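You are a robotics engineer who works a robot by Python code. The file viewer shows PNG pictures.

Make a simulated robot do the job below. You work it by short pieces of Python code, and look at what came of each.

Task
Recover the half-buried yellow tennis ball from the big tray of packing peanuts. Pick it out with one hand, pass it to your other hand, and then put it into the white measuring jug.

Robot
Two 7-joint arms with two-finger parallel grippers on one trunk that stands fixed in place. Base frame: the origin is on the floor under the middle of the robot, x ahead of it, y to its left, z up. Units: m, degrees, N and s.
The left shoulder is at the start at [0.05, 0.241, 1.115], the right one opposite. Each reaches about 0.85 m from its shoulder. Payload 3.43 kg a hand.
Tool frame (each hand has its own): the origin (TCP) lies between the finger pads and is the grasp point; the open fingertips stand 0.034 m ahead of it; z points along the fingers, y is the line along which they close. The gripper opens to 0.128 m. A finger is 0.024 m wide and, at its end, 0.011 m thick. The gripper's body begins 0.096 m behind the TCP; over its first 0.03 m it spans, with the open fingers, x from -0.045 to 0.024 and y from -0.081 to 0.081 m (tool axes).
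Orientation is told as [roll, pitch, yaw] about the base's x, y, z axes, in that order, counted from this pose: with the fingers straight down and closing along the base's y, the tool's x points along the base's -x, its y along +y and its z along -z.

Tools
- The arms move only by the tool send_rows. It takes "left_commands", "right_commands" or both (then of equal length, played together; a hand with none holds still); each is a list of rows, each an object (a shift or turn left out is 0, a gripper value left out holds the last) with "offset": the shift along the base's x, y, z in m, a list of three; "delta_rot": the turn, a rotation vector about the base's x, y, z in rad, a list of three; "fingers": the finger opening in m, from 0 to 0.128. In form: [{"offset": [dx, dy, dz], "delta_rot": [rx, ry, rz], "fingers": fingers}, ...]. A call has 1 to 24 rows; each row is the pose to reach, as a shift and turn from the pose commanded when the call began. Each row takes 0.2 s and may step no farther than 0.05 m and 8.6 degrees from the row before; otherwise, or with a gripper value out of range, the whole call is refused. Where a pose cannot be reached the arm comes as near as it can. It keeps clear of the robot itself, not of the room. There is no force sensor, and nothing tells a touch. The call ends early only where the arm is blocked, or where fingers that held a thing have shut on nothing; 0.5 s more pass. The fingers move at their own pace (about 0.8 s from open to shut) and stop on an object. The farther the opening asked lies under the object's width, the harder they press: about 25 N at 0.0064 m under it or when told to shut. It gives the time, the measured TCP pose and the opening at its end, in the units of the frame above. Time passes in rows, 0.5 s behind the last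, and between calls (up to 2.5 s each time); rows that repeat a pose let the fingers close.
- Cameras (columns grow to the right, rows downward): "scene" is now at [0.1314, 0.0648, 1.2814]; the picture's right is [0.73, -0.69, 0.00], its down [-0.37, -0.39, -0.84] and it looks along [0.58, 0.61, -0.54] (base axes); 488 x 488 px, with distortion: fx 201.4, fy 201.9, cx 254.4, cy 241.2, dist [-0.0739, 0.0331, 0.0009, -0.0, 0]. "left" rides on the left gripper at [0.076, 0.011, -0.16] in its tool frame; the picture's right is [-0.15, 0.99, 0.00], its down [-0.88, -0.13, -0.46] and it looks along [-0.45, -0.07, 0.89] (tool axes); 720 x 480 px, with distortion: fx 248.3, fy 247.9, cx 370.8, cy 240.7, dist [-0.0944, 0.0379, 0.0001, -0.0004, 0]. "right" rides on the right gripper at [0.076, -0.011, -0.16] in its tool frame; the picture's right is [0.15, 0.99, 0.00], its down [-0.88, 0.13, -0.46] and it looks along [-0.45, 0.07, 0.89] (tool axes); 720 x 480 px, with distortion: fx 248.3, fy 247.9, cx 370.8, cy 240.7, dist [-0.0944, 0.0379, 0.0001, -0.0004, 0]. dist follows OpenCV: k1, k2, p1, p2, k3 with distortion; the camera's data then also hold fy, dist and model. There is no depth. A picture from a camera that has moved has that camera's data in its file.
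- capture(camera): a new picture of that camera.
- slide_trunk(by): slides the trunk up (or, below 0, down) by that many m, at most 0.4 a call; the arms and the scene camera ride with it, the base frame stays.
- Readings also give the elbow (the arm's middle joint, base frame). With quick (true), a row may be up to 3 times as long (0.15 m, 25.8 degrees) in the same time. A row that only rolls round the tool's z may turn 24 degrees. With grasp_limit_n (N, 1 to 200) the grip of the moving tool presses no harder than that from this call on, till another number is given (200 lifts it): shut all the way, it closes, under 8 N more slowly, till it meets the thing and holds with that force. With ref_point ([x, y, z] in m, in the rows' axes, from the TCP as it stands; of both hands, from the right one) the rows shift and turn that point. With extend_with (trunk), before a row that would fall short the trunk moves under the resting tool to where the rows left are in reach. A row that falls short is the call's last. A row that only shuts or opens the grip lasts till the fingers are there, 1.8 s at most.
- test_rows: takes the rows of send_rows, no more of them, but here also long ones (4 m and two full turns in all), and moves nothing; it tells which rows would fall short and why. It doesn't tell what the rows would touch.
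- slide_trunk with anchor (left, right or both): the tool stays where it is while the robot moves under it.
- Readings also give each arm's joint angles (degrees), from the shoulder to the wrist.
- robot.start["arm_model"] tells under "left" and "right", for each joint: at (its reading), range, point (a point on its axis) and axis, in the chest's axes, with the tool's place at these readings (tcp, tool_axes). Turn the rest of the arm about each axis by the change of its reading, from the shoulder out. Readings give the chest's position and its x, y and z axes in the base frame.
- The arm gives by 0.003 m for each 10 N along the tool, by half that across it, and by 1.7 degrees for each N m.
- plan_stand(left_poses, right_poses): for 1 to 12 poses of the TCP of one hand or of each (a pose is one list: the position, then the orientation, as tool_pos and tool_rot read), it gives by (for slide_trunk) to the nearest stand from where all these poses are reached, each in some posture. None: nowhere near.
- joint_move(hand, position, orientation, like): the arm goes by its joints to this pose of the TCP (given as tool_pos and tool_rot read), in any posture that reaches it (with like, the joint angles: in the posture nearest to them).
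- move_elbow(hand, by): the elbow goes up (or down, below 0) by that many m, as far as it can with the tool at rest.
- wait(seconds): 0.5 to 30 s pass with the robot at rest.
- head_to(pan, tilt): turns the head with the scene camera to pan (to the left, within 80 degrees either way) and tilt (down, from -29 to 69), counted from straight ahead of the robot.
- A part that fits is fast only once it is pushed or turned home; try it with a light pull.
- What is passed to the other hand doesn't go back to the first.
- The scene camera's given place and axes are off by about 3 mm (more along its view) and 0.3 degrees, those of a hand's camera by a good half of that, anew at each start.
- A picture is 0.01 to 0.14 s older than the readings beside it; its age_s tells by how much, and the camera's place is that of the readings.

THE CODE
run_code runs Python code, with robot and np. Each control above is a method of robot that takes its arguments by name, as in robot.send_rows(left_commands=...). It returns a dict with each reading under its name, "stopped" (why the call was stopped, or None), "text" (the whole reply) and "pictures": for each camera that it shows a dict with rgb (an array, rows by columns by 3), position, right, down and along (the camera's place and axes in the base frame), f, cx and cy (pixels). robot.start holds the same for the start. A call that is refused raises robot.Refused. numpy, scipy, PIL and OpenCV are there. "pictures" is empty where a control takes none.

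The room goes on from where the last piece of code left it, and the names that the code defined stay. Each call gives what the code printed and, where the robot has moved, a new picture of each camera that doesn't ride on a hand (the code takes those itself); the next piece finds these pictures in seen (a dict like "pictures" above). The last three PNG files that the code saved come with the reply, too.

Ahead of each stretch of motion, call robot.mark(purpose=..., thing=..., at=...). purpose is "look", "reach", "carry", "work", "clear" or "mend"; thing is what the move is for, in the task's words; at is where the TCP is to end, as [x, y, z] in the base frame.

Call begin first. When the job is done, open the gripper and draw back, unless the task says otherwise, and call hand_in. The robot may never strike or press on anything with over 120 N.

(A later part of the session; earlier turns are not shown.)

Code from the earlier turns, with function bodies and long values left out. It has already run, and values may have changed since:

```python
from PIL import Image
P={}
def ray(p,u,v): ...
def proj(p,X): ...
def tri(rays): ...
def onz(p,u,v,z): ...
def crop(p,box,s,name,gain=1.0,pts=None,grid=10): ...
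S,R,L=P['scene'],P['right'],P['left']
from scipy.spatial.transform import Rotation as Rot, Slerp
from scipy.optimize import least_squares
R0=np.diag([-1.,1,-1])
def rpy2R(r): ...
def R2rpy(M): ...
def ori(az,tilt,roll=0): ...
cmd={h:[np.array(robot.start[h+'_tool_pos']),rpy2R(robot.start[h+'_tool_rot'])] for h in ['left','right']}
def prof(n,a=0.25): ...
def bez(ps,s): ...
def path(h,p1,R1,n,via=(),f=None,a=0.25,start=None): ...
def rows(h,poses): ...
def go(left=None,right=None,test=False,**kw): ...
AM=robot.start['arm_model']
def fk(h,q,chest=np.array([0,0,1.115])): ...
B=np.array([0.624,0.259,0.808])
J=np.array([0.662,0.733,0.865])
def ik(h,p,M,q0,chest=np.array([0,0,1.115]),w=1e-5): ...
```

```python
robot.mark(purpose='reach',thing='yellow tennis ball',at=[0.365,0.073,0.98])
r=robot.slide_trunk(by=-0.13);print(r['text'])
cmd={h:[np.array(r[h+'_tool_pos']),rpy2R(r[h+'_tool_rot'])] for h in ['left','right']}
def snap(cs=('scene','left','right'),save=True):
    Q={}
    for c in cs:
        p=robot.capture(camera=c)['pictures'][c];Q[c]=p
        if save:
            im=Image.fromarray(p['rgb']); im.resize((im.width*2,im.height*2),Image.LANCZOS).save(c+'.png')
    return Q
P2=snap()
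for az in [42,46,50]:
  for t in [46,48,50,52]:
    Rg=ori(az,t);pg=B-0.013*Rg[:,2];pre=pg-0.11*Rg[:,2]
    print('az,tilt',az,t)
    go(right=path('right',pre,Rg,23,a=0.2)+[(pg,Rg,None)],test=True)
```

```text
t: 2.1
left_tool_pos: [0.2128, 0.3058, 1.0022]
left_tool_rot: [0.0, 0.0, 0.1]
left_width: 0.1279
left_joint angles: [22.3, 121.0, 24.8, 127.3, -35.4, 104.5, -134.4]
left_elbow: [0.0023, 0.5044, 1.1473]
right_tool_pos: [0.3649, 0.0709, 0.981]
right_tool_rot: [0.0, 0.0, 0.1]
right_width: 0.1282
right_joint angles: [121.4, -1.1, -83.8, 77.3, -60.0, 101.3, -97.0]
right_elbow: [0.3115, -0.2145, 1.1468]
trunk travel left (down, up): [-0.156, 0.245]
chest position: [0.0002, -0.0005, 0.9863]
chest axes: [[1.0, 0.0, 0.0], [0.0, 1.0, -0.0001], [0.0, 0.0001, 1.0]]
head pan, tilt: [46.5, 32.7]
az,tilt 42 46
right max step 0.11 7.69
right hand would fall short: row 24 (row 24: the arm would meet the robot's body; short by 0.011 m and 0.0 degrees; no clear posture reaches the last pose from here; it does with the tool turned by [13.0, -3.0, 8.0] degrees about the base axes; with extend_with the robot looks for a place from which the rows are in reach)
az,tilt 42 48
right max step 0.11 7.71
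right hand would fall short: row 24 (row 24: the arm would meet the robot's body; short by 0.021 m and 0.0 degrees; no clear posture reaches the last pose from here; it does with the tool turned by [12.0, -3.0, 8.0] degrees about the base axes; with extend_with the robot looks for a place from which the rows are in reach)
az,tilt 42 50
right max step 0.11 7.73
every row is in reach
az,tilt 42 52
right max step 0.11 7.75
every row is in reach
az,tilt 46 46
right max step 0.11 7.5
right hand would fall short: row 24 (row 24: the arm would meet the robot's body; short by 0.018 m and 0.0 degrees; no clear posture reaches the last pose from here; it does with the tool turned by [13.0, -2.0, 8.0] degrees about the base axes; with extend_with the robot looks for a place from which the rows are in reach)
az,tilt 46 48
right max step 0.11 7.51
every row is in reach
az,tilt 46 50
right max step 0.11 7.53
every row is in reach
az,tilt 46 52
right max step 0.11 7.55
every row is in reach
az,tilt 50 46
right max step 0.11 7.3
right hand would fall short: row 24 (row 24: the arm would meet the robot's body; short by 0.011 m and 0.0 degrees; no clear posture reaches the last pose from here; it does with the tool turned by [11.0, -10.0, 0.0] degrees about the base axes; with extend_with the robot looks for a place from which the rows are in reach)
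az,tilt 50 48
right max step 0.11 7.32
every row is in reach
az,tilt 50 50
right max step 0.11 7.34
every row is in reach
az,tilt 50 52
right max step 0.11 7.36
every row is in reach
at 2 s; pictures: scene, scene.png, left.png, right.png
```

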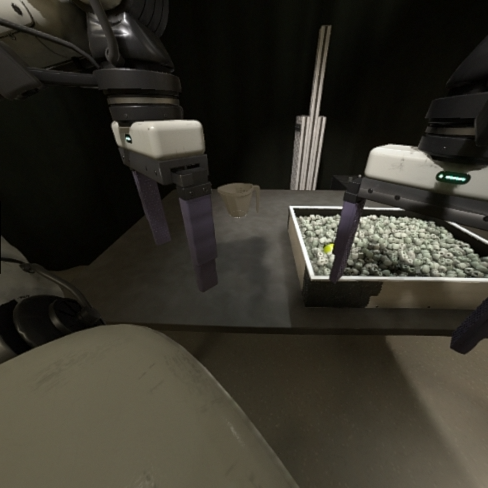

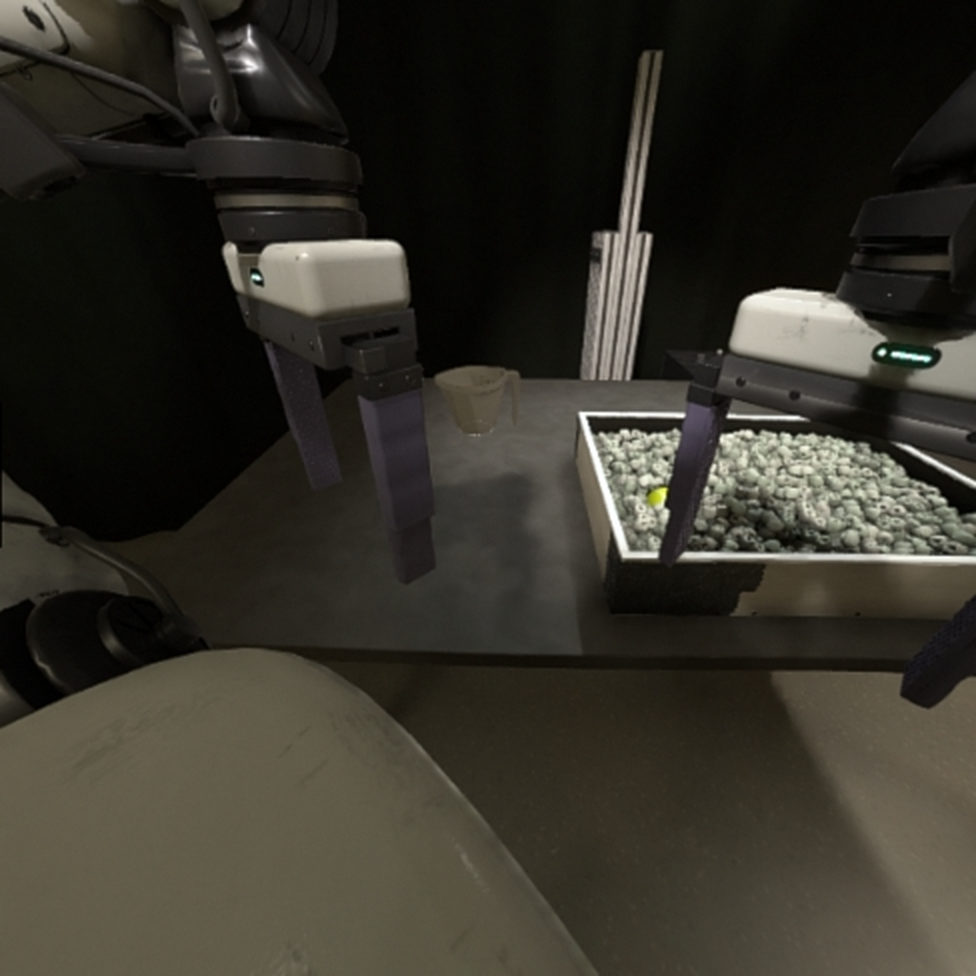

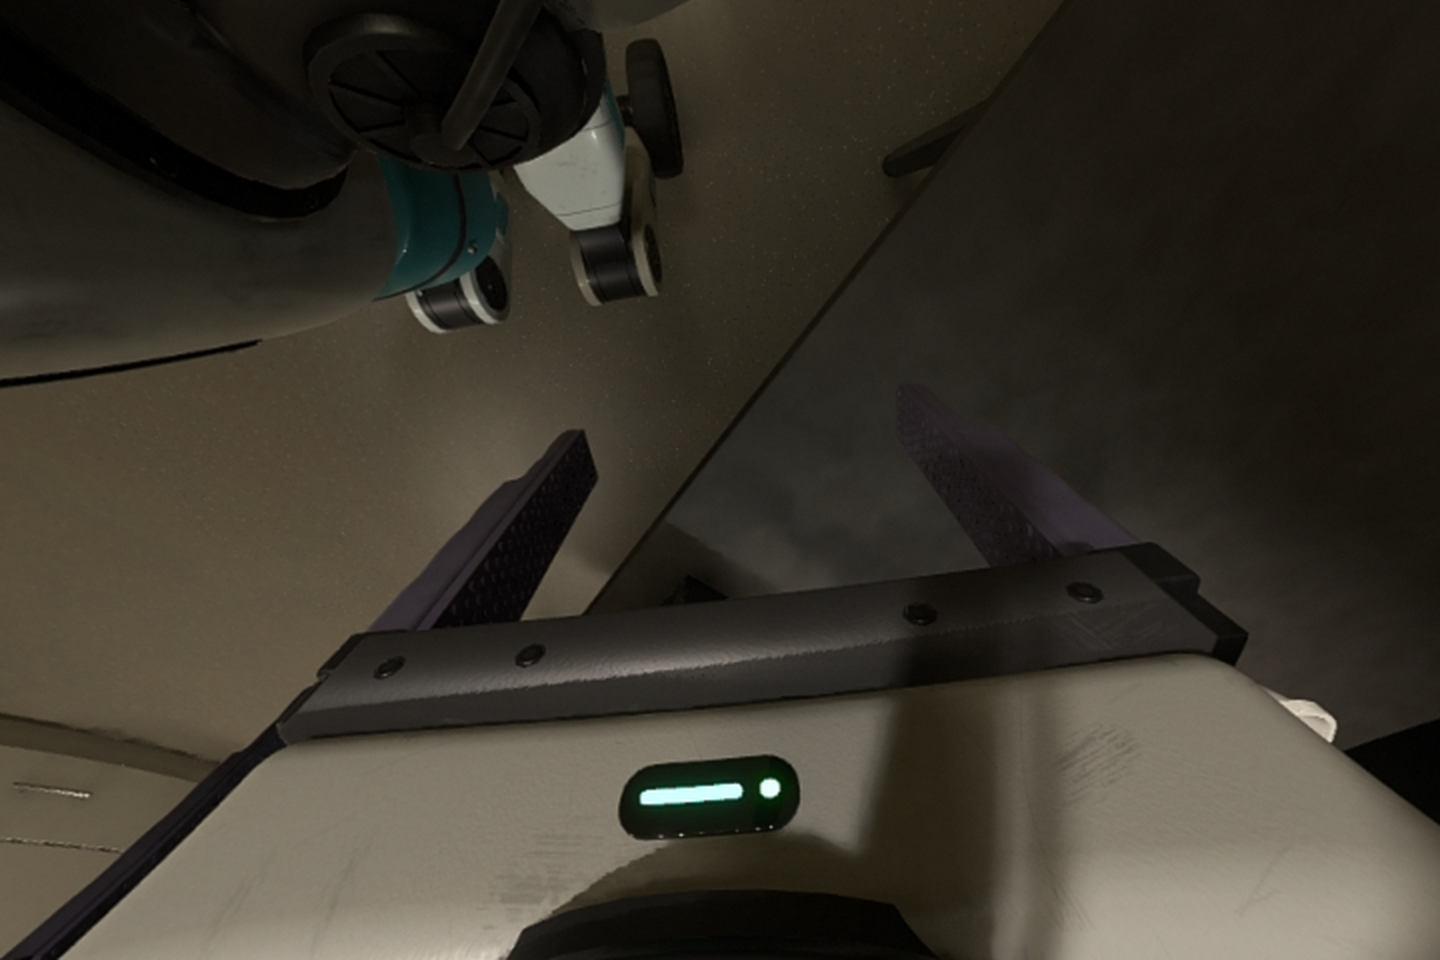

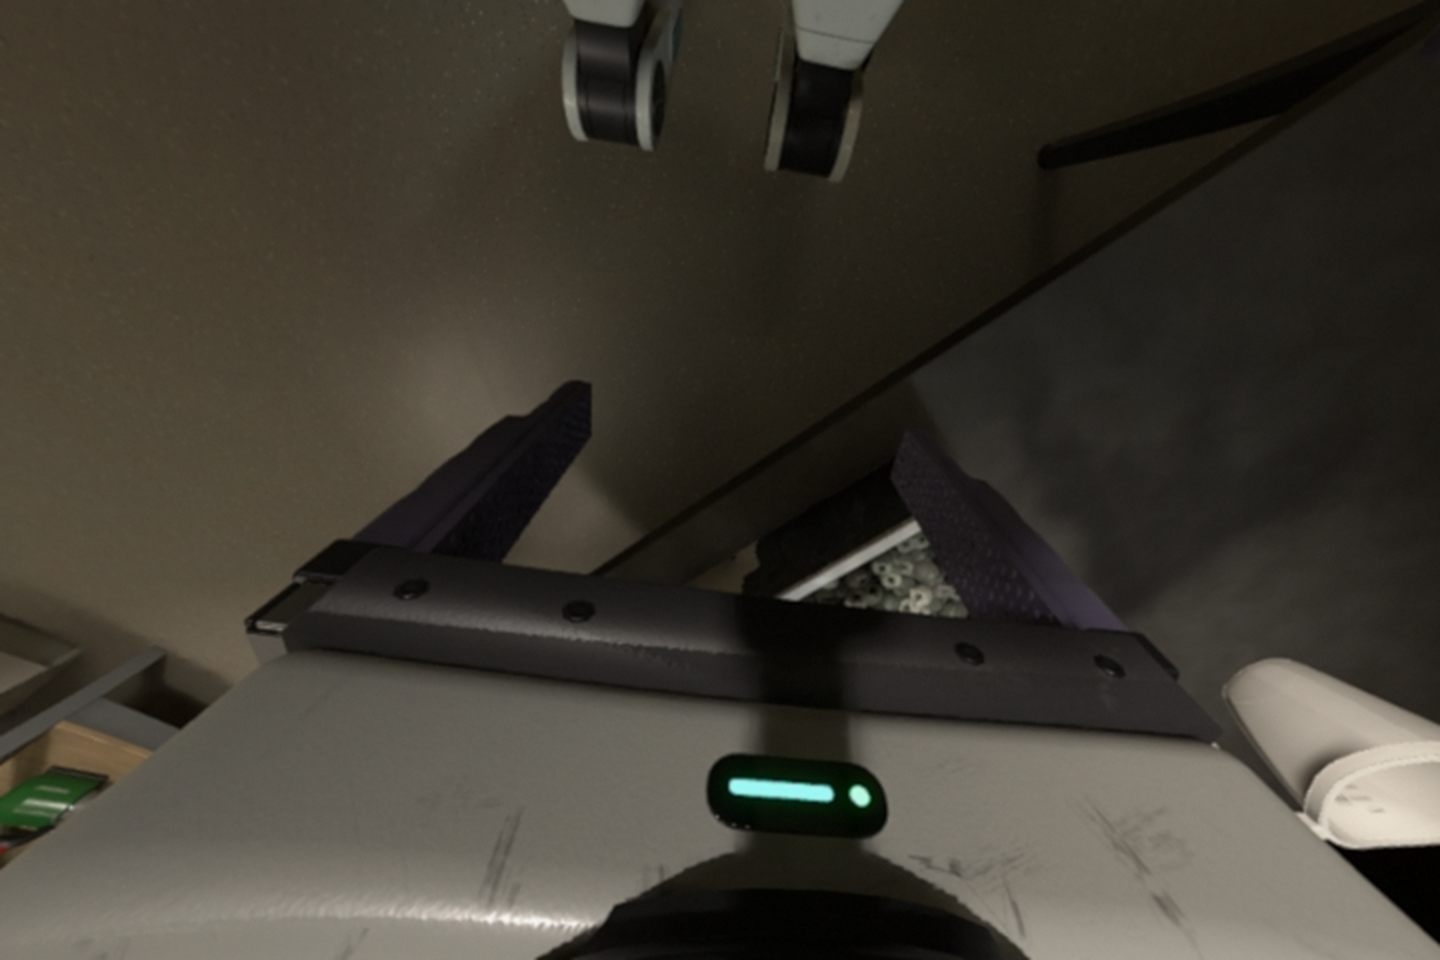

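```python
Rg=ori(49,50);pg=B-0.013*Rg[:,2];pre=pg-0.095*Rg[:,2]+[0,0,0.015]
ps=path('right',pre,Rg,22,via=[pre-0.09*Rg[:,2]+[0,0,0.025]],f=(0.128,0.082),a=0.2)
robot.mark(purpose='reach',thing='yellow tennis ball',at=pre.tolist())
r=go(right=ps)
P3=snap(('scene','right'))
```

```text
right max step 0.0181 7.72
t: 7.0
left_tool_pos: [0.2127, 0.3058, 1.0017]
left_tool_rot: [0.0, 0.0, 0.1]
left_width: 0.1279
left_joint angles: [22.3, 120.9, 24.8, 127.4, -35.5, 104.4, -134.4]
left_elbow: [0.0023, 0.5044, 1.1473]
right_tool_pos: [0.5691, 0.1977, 0.8919]
right_tool_rot: [0.1, 49.7, -130.8]
right_width: 0.082
right_joint angles: [116.4, -3.6, -114.2, 75.6, -88.1, 30.0, 40.8]
right_elbow: [0.3311, -0.2035, 1.1152]
right joints allow a turn about the tool's z of: [150.0, -210.0]
trunk travel left (down, up): [-0.156, 0.245]
chest position: [0.0001, -0.0005, 0.9864]
chest axes: [[1.0, 0.0, 0.0001], [0.0, 1.0, -0.0001], [-0.0001, 0.0001, 1.0]]
head pan, tilt: [46.5, 32.7]
at 7 s; pictures: scene, scene.png, right.png
```

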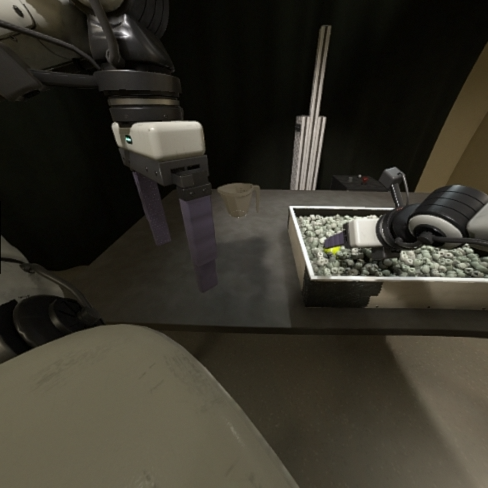

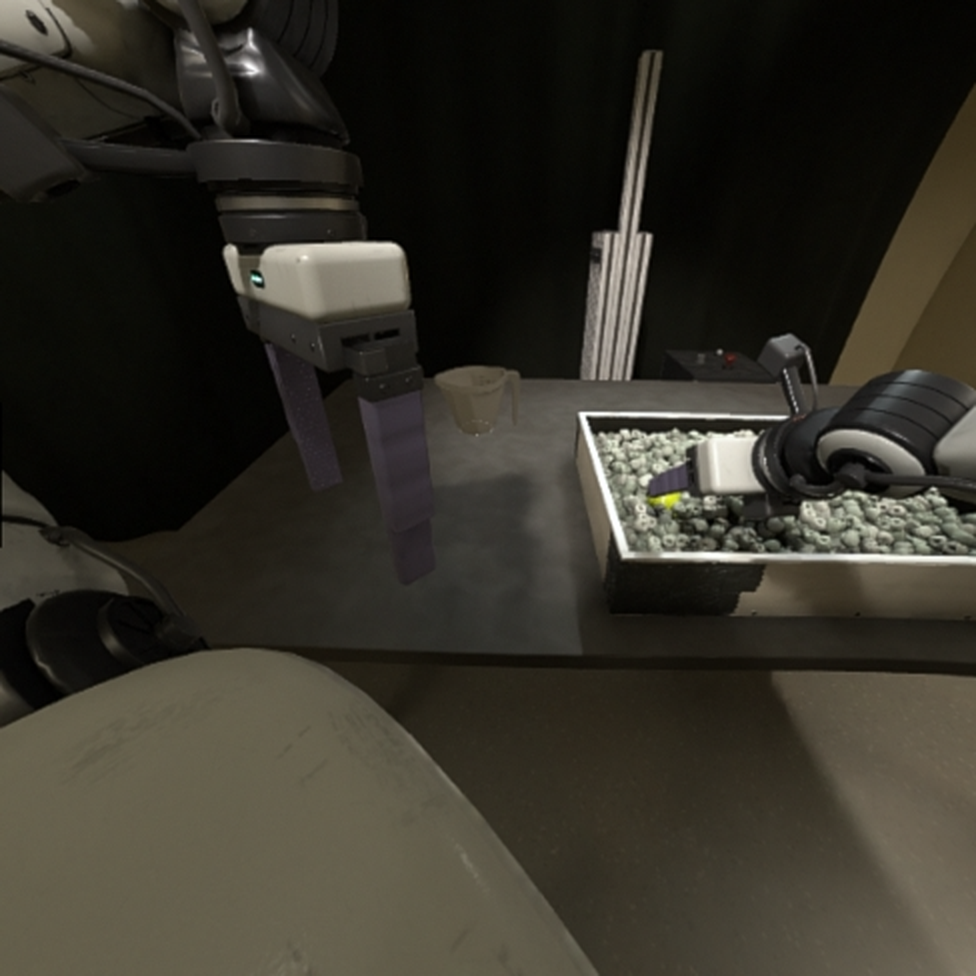

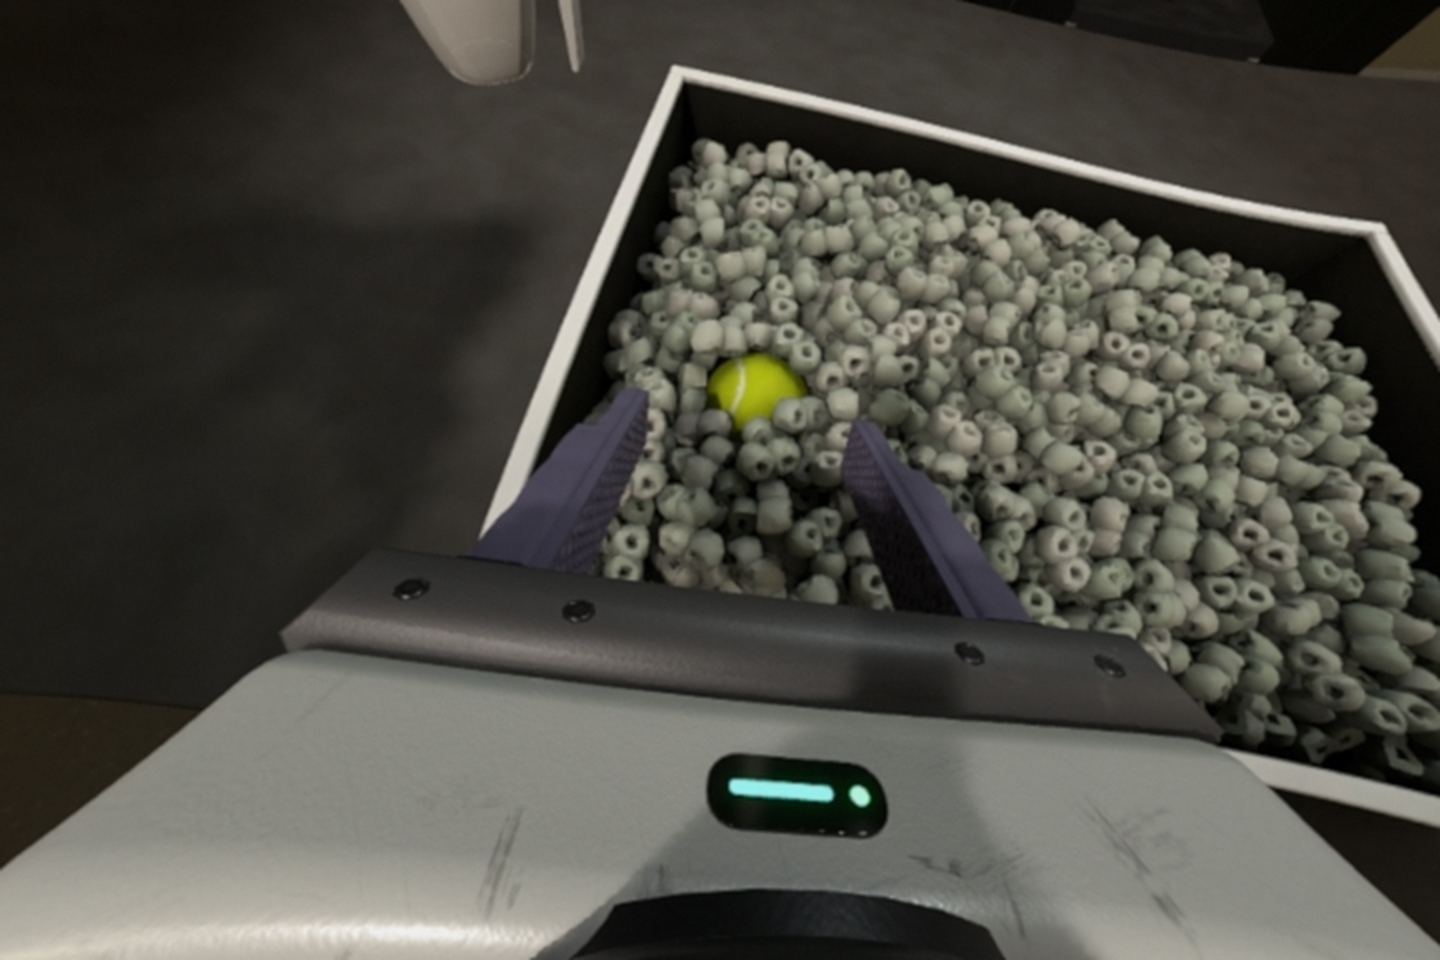

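```python
crop(P3['right'],(330,150,430,250),11,'a.png',1.2)
crop(P3['scene'],(305,190,488,320),6,'b.png',1.3)
crop(P2['scene'],(310,230,350,270),20,'c.png',1.0)
R3=P3['right']
print('far left corner',tri([ray(S,285.7,234),ray(R3,337,32.5),ray(P2['scene'],289,205.5)]))
print('far right corner',tri([ray(S,415,236.5),ray(R3,692,111)]))
```

```text
far left corner (array([0.7367, 0.5073, 0.8441]), [0.0016, 0.0016, 0.0016])
far right corner (array([1.1523, 0.1101, 0.8362]), [0.0007, 0.0007])
at 7 s; pictures: a.png, b.png, c.png
```

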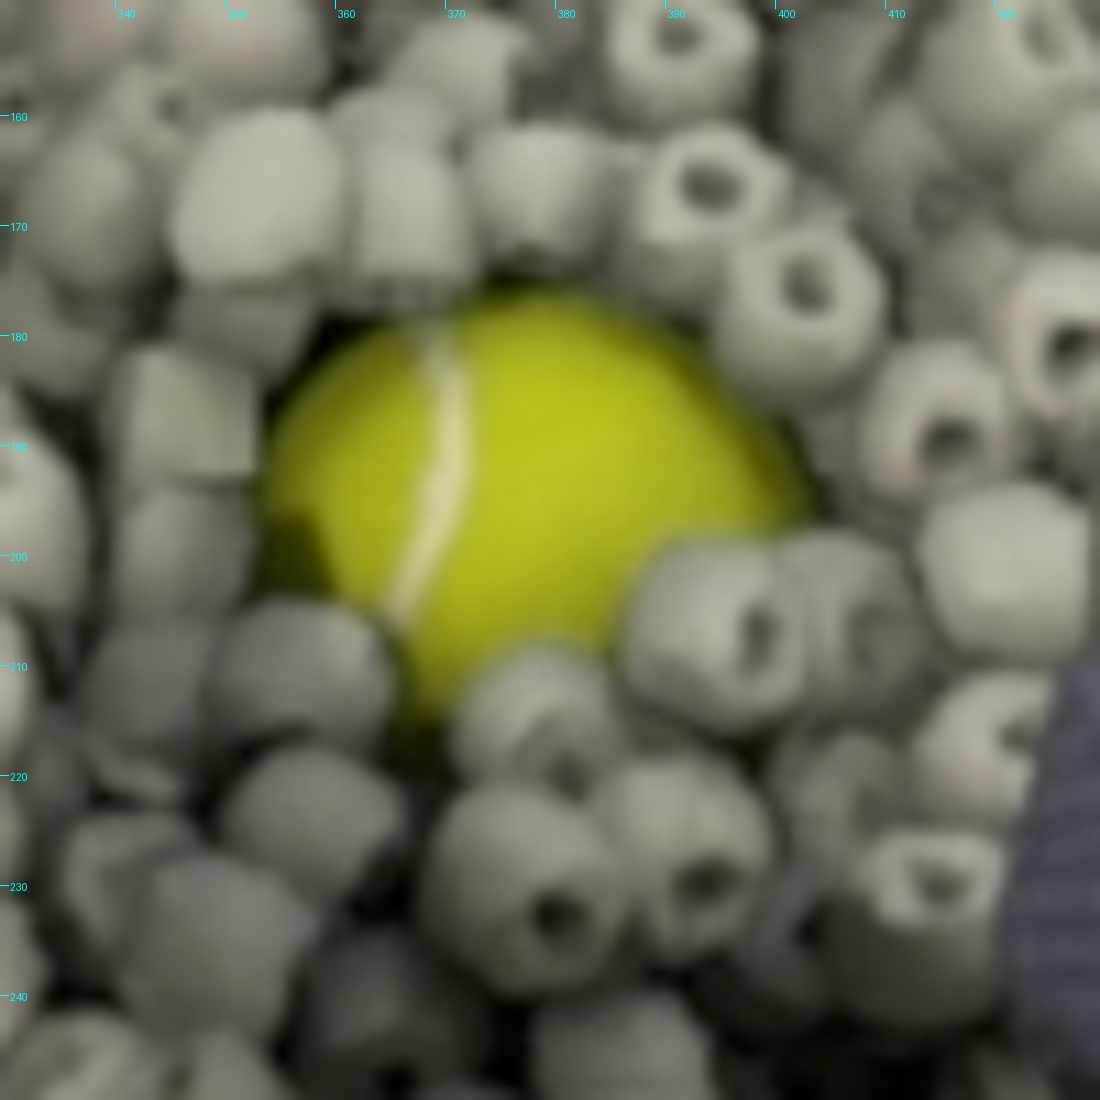

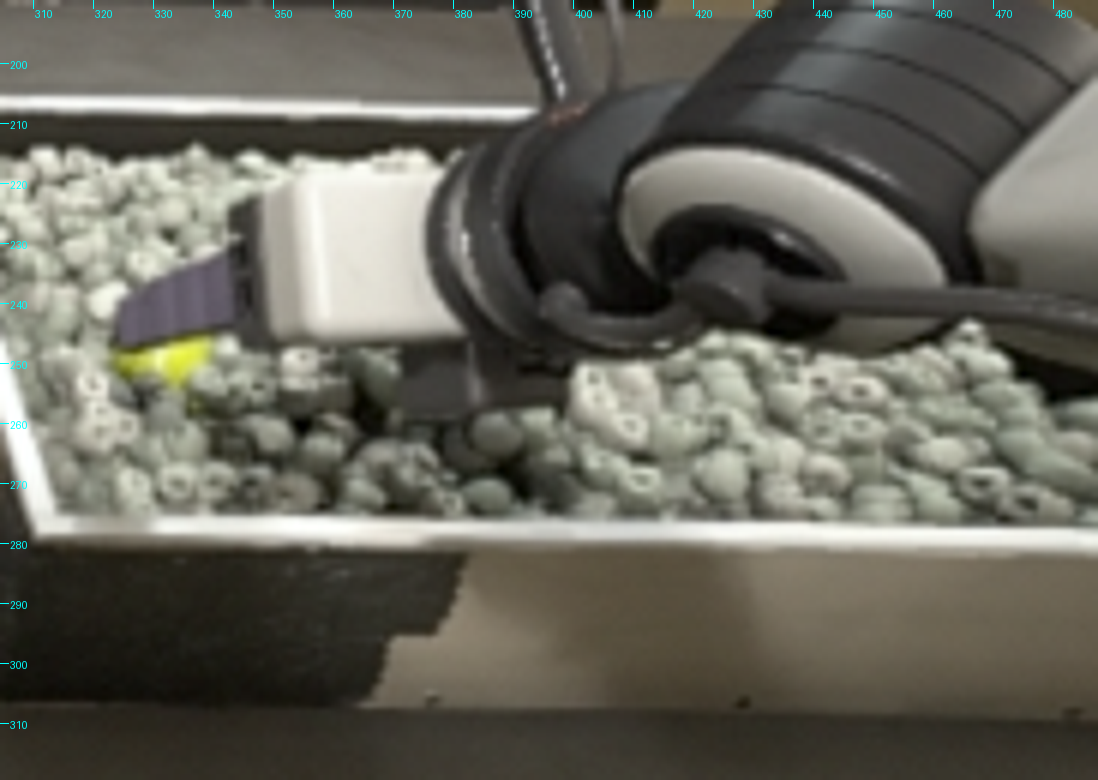

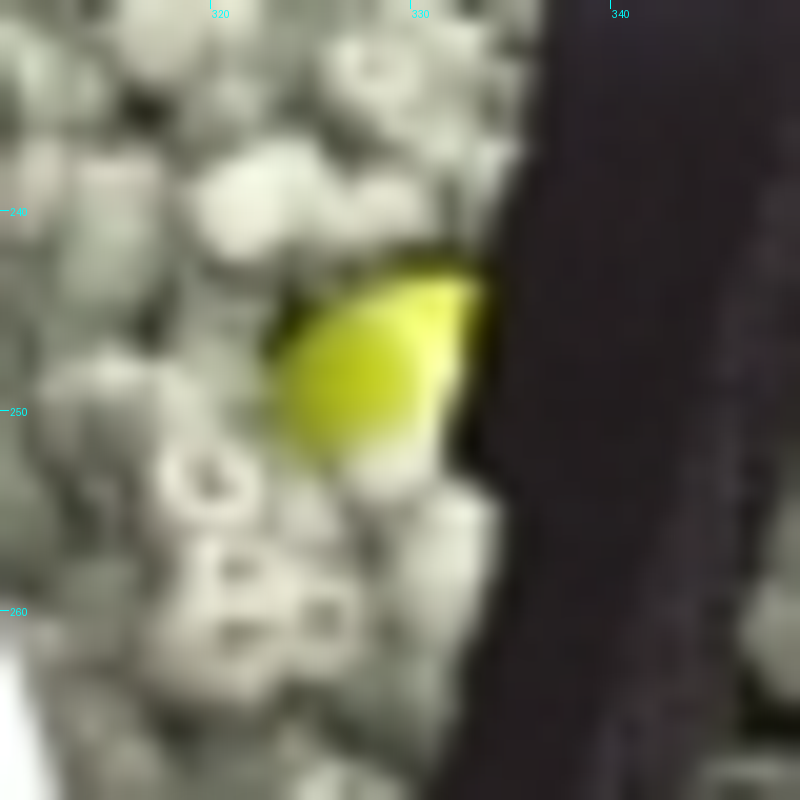

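```python
obs=[(R3,[(353,192),(357,185),(365,178.5),(377,175),(388,177),(401,188),(404,196)]),
(S,[(316,279),(320,275.8),(324,274.5),(329,276)]),(P2['scene'],[(323,247),(326,244),(331,242.3)]),(R,[(444.7,288),(442,295),(436,299.5),(430,300)])]
def fitball(obs,x0,rad=None):
    rs=[(ray(p,*uv),p['f']) for p,l in obs for uv in l]
    def f(x):
        r_=rad or x[3]
        return [(np.linalg.norm(np.cross(x[:3]-o,d))-r_)/np.linalg.norm(x[:3]-o)*ff for (o,d),ff in rs]
    s=least_squares(f,np.r_[x0,0.03] if rad is None else x0);return s.x,np.round(s.fun,1)
print(fitball(obs,B))
for rad in [0.028,0.030,0.0315,0.033]: print(rad,fitball(obs[:1],B,rad))
print('seam',tri([ray(R3,370.8,190),ray(S,322.3,279),ray(R,437.5,290)]))
p,M=cmd['right']
S3=P3['scene']
for uv in [(371.5,259),(383,259.5),(398,257),(371.5,247)]:
    o,d=ray(S3,*uv);o=M.T@(o-p);d=M.T@d
    print(uv,[o+d*(y-o[1])/d[1] for y in [-0.04,-0.02,0,0.02,0.04]])
print(M)
crop(P['scene'],(340,40,488,240),6,'a.png',2.0)
crop(P['scene'],(80,40,230,220),6,'b.png',2.0)
crop(S3,(340,220,420,280),14,'c.png',2.0)
```

```text
(array([0.6356, 0.2562, 0.7951, 0.0326]), array([-0.3,  0. ,  0.1,  0.4,  0.4,  0.5,  0.1, -0.2,  0. ,  0.7,  0.6,
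        0.2,  0.6,  0.8,  0.4, -0.8, -1.7, -2.4]))
0.028 (array([0.62  , 0.2425, 0.8296]), array([-0. ,  0.1, -0.1,  0. , -0. ,  0.1, -0.1]))
0.03 (array([0.6276, 0.249 , 0.8137]), array([-0. ,  0.1, -0.1,  0. , -0. ,  0.1, -0.1]))
0.0315 (array([0.6333, 0.2539, 0.8018]), array([-0. ,  0.1, -0.1,  0. , -0. ,  0.1, -0.1]))
0.033 (array([0.639 , 0.2588, 0.7899]), array([-0. ,  0.1, -0.1,  0. , -0. ,  0.1, -0.1]))
seam (array([0.6224, 0.262 , 0.8239]), [0.0028, 0.0028, 0.0054])
(371.5, 259) [array([-0.0429, -0.04  , -0.1437]), array([-0.0423, -0.02  , -0.1125]), array([-0.0416,  0.    , -0.0812]), array([-0.0409,  0.02  , -0.0499]), array([-0.0402,  0.04  , -0.0187])]
(383, 259.5) [array([-0.0449, -0.04  , -0.1724]), array([-0.0444, -0.02  , -0.1439]), array([-0.0439, -0.    , -0.1154]), array([-0.0434,  0.02  , -0.087 ]), array([-0.0429,  0.04  , -0.0585])]
(398, 257) [array([-0.0427, -0.04  , -0.2038]), array([-0.042 , -0.02  , -0.1784]), array([-0.0413,  0.    , -0.153 ]), array([-0.0406,  0.02  , -0.1276]), array([-0.0399,  0.04  , -0.1022])]
(371.5, 247) [array([-0.0234, -0.04  , -0.1469]), array([-0.0208, -0.02  , -0.1159]), array([-0.0182,  0.    , -0.085 ]), array([-0.0156,  0.02  , -0.054 ]), array([-0.013 ,  0.04  , -0.0231])]
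[[ 0.4217  0.7547  0.5026]
 [ 0.4851 -0.6561  0.5781]
 [ 0.766   0.     -0.6428]]
at 7 s; pictures: a.png, b.png, c.png
```

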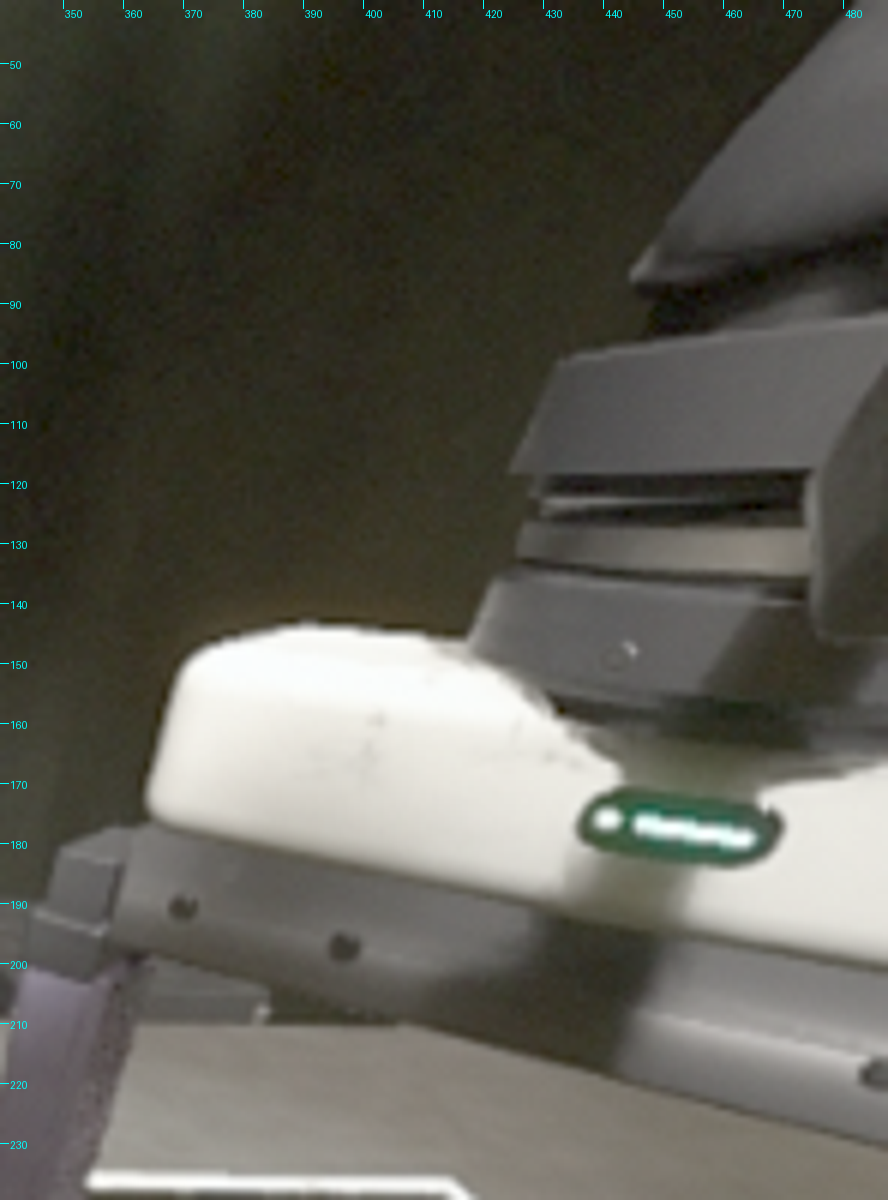

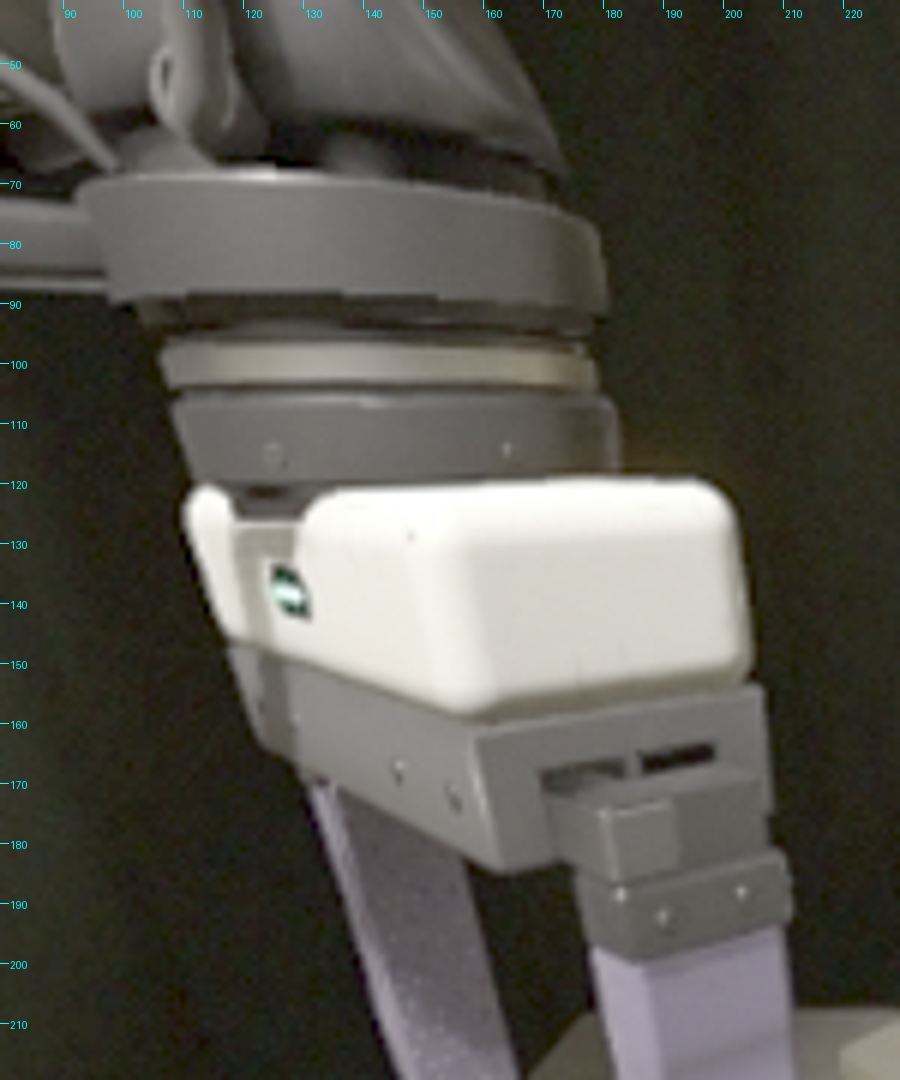

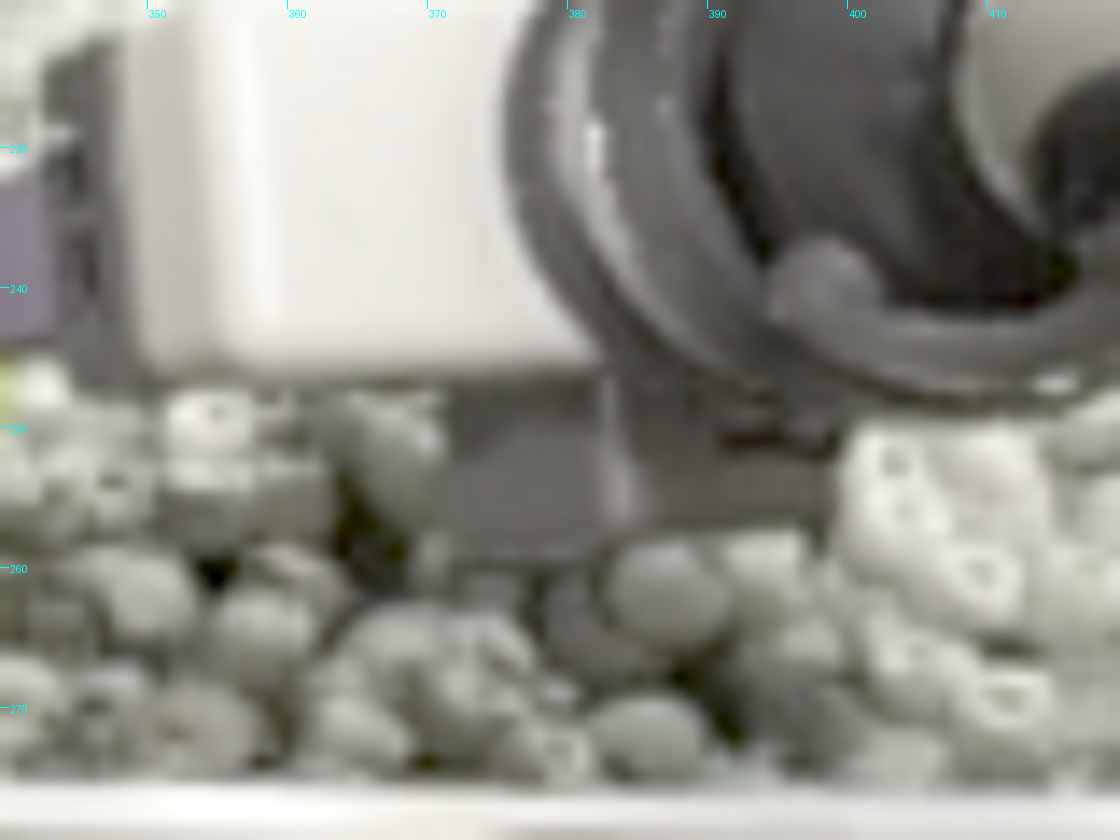

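```python
pm,Mm=np.array(r['right_tool_pos']),rpy2R(r['right_tool_rot'])
pts=[pm+Mm@np.array([x,y,z]) for x in [-0.012,0,0.012] for y in [-0.041,0.041] for z in [0.034,0,-0.03]]
crop(R3,(280,170,470,290),7,'a.png',1.5,pts=proj(R3,np.array(pts)))
B=np.array([0.6360,0.2567,0.7957])
for t in [50,51,52,53,54]:
    Rg=ori(48,t);pg=B-0.016*Rg[:,2]+0.002*Rg[:,0]
    print(t,pg)
    go(right=path('right',pg,Rg,14,via=[pg-0.07*Rg[:,2]],f=0.073),test=True)
```

```text
50 [0.6287 0.2485 0.8075]
right max step 0.0121 0.1
every row is in reach
51 [0.6285 0.2484 0.8073]
right max step 0.0121 0.13
every row is in reach
52 [0.6284 0.2482 0.8071]
right max step 0.0121 0.21
every row is in reach
53 [0.6283 0.2481 0.8069]
right max step 0.0121 0.3
every row is in reach
54 [0.6281 0.248  0.8067]
right max step 0.012 0.39
every row is in reach
at 7 s; pictures: scene, a.png
```

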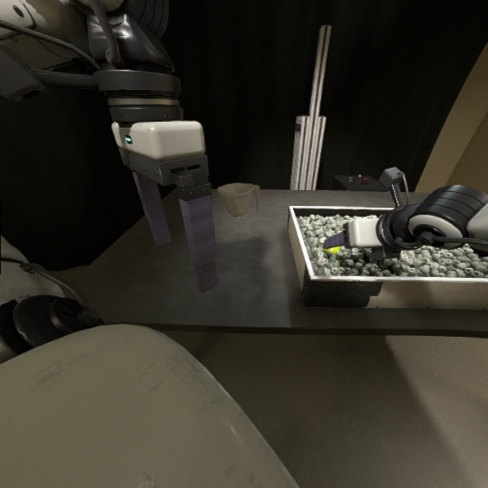

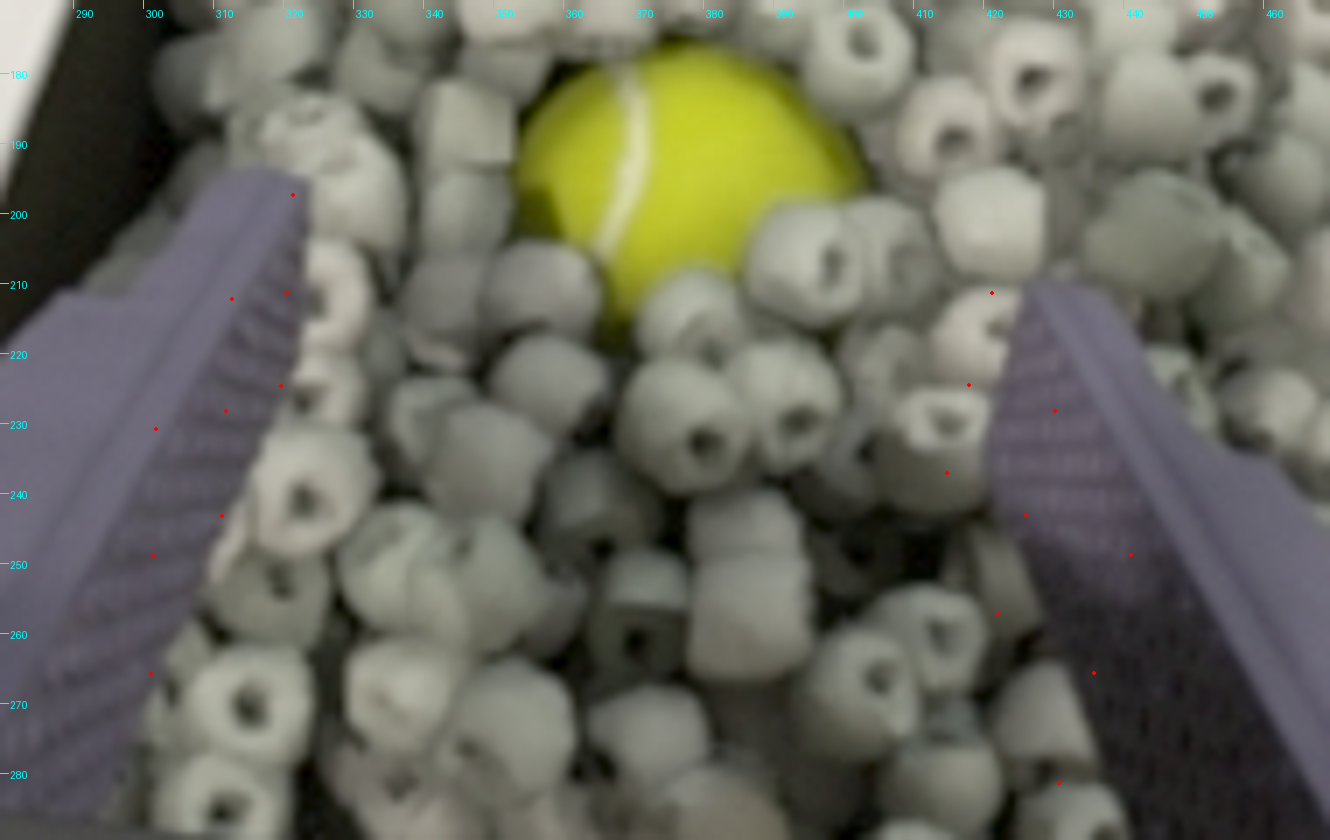

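```python
c=robot.capture(camera='right');print(c['text'])
q=c['pictures']['right']
for nm,(pp,MM) in {'cmd':cmd['right'],'read':(pm,Mm)}.items():
    print(nm,pp,MM.T@(q['position']-pp),MM.T@q['right'],MM.T@q['along'],'ball',MM.T@(B-pp))
    for uv in [(323.5,196),(322,225),(426,210.5),(420.5,235)]:
        o,d=ray(q,*uv);o=MM.T@(o-pp);d=MM.T@d;print('  tip',o+d*(0.034-o[2])/d[2])
    for uv in [(205,294.3),(289,305),(484.5,326.5),(554,333)]:
        o,d=ray(q,*uv);o=MM.T@(o-pp);d=MM.T@d;print('  screw',o+d*(0.022-o[0])/d[0])
```

```text
taken
cmd [0.5697 0.1966 0.8924] [ 0.0766 -0.0123 -0.157 ] [ 0.1479  0.989  -0.002 ] [-0.4534  0.0697  0.8886] ball [-0.017   0.0106  0.1302]
  tip [ 0.0132 -0.0405  0.034 ]
  tip [-0.0122 -0.0401  0.034 ]
  tip [0.0133 0.0433 0.034 ]
  tip [-0.0092  0.0441  0.034 ]
  screw [ 0.022  -0.0549 -0.1001]
  screw [ 0.022  -0.0292 -0.0999]
  screw [ 0.022   0.0333 -0.1003]
  screw [ 0.022   0.0588 -0.1005]
read [0.5691 0.1977 0.8919] [ 0.0759 -0.0111 -0.1581] [ 0.1457  0.9893 -0.0036] [-0.4489  0.0695  0.8909] ball [-0.0162  0.0119  0.1296]
  tip [ 0.0134 -0.0394  0.034 ]
  tip [-0.0121 -0.039   0.034 ]
  tip [0.0133 0.0448 0.034 ]
  tip [-0.0093  0.0455  0.034 ]
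  screw [ 0.022  -0.0535 -0.1011]
  screw [ 0.022  -0.0279 -0.1011]
  screw [ 0.022   0.0341 -0.1017]
  screw [ 0.022   0.0592 -0.1019]
at 7 s; pictures: none, as the robot has not moved
```

```python
Bc=B-0.0017*cmd['right'][1][:,1]
Rg=ori(48.5,51);pg=Bc-0.015*Rg[:,2]+0.002*Rg[:,0]
robot.mark(purpose='reach',thing='yellow tennis ball',at=pg.tolist())
p0=cmd['right'][0]
ps=path('right',pg,Rg,14,via=[pg-0.075*Rg[:,2]+0.006*Rg[:,0],pg-0.025*Rg[:,2]],f=0.073)
r=go(right=ps)
print(pg)
P4=snap(('scene','right'))
crop(P4['right'],(290,160,460,310),7,'a.png',1.4)
```

```text
right max step 0.0125 0.11
t: 10.0
left_tool_pos: [0.2128, 0.3057, 1.0018]
left_tool_rot: [0.0, 0.0, 0.1]
left_width: 0.1279
left_joint angles: [22.3, 120.9, 24.8, 127.4, -35.5, 104.4, -134.4]
left_elbow: [0.0023, 0.5044, 1.1473]
right_tool_pos: [0.6292, 0.2512, 0.8066]
right_tool_rot: [0.0, 51.0, -131.4]
right_width: 0.0732
right_joint angles: [97.0, -17.8, -113.1, 45.0, -84.4, 28.0, 22.0]
right_elbow: [0.3405, -0.1278, 1.016]
right joints allow a turn about the tool's z of: [10.0, -190.0]
trunk travel left (down, up): [-0.156, 0.245]
chest position: [0.0002, -0.0005, 0.9864]
chest axes: [[1.0, 0.0, 0.0], [0.0, 1.0, 0.0], [0.0, 0.0, 1.0]]
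head pan, tilt: [46.5, 32.7]
[0.6278 0.25   0.8067]
at 10 s; pictures: scene, scene.png, right.png, a.png
```

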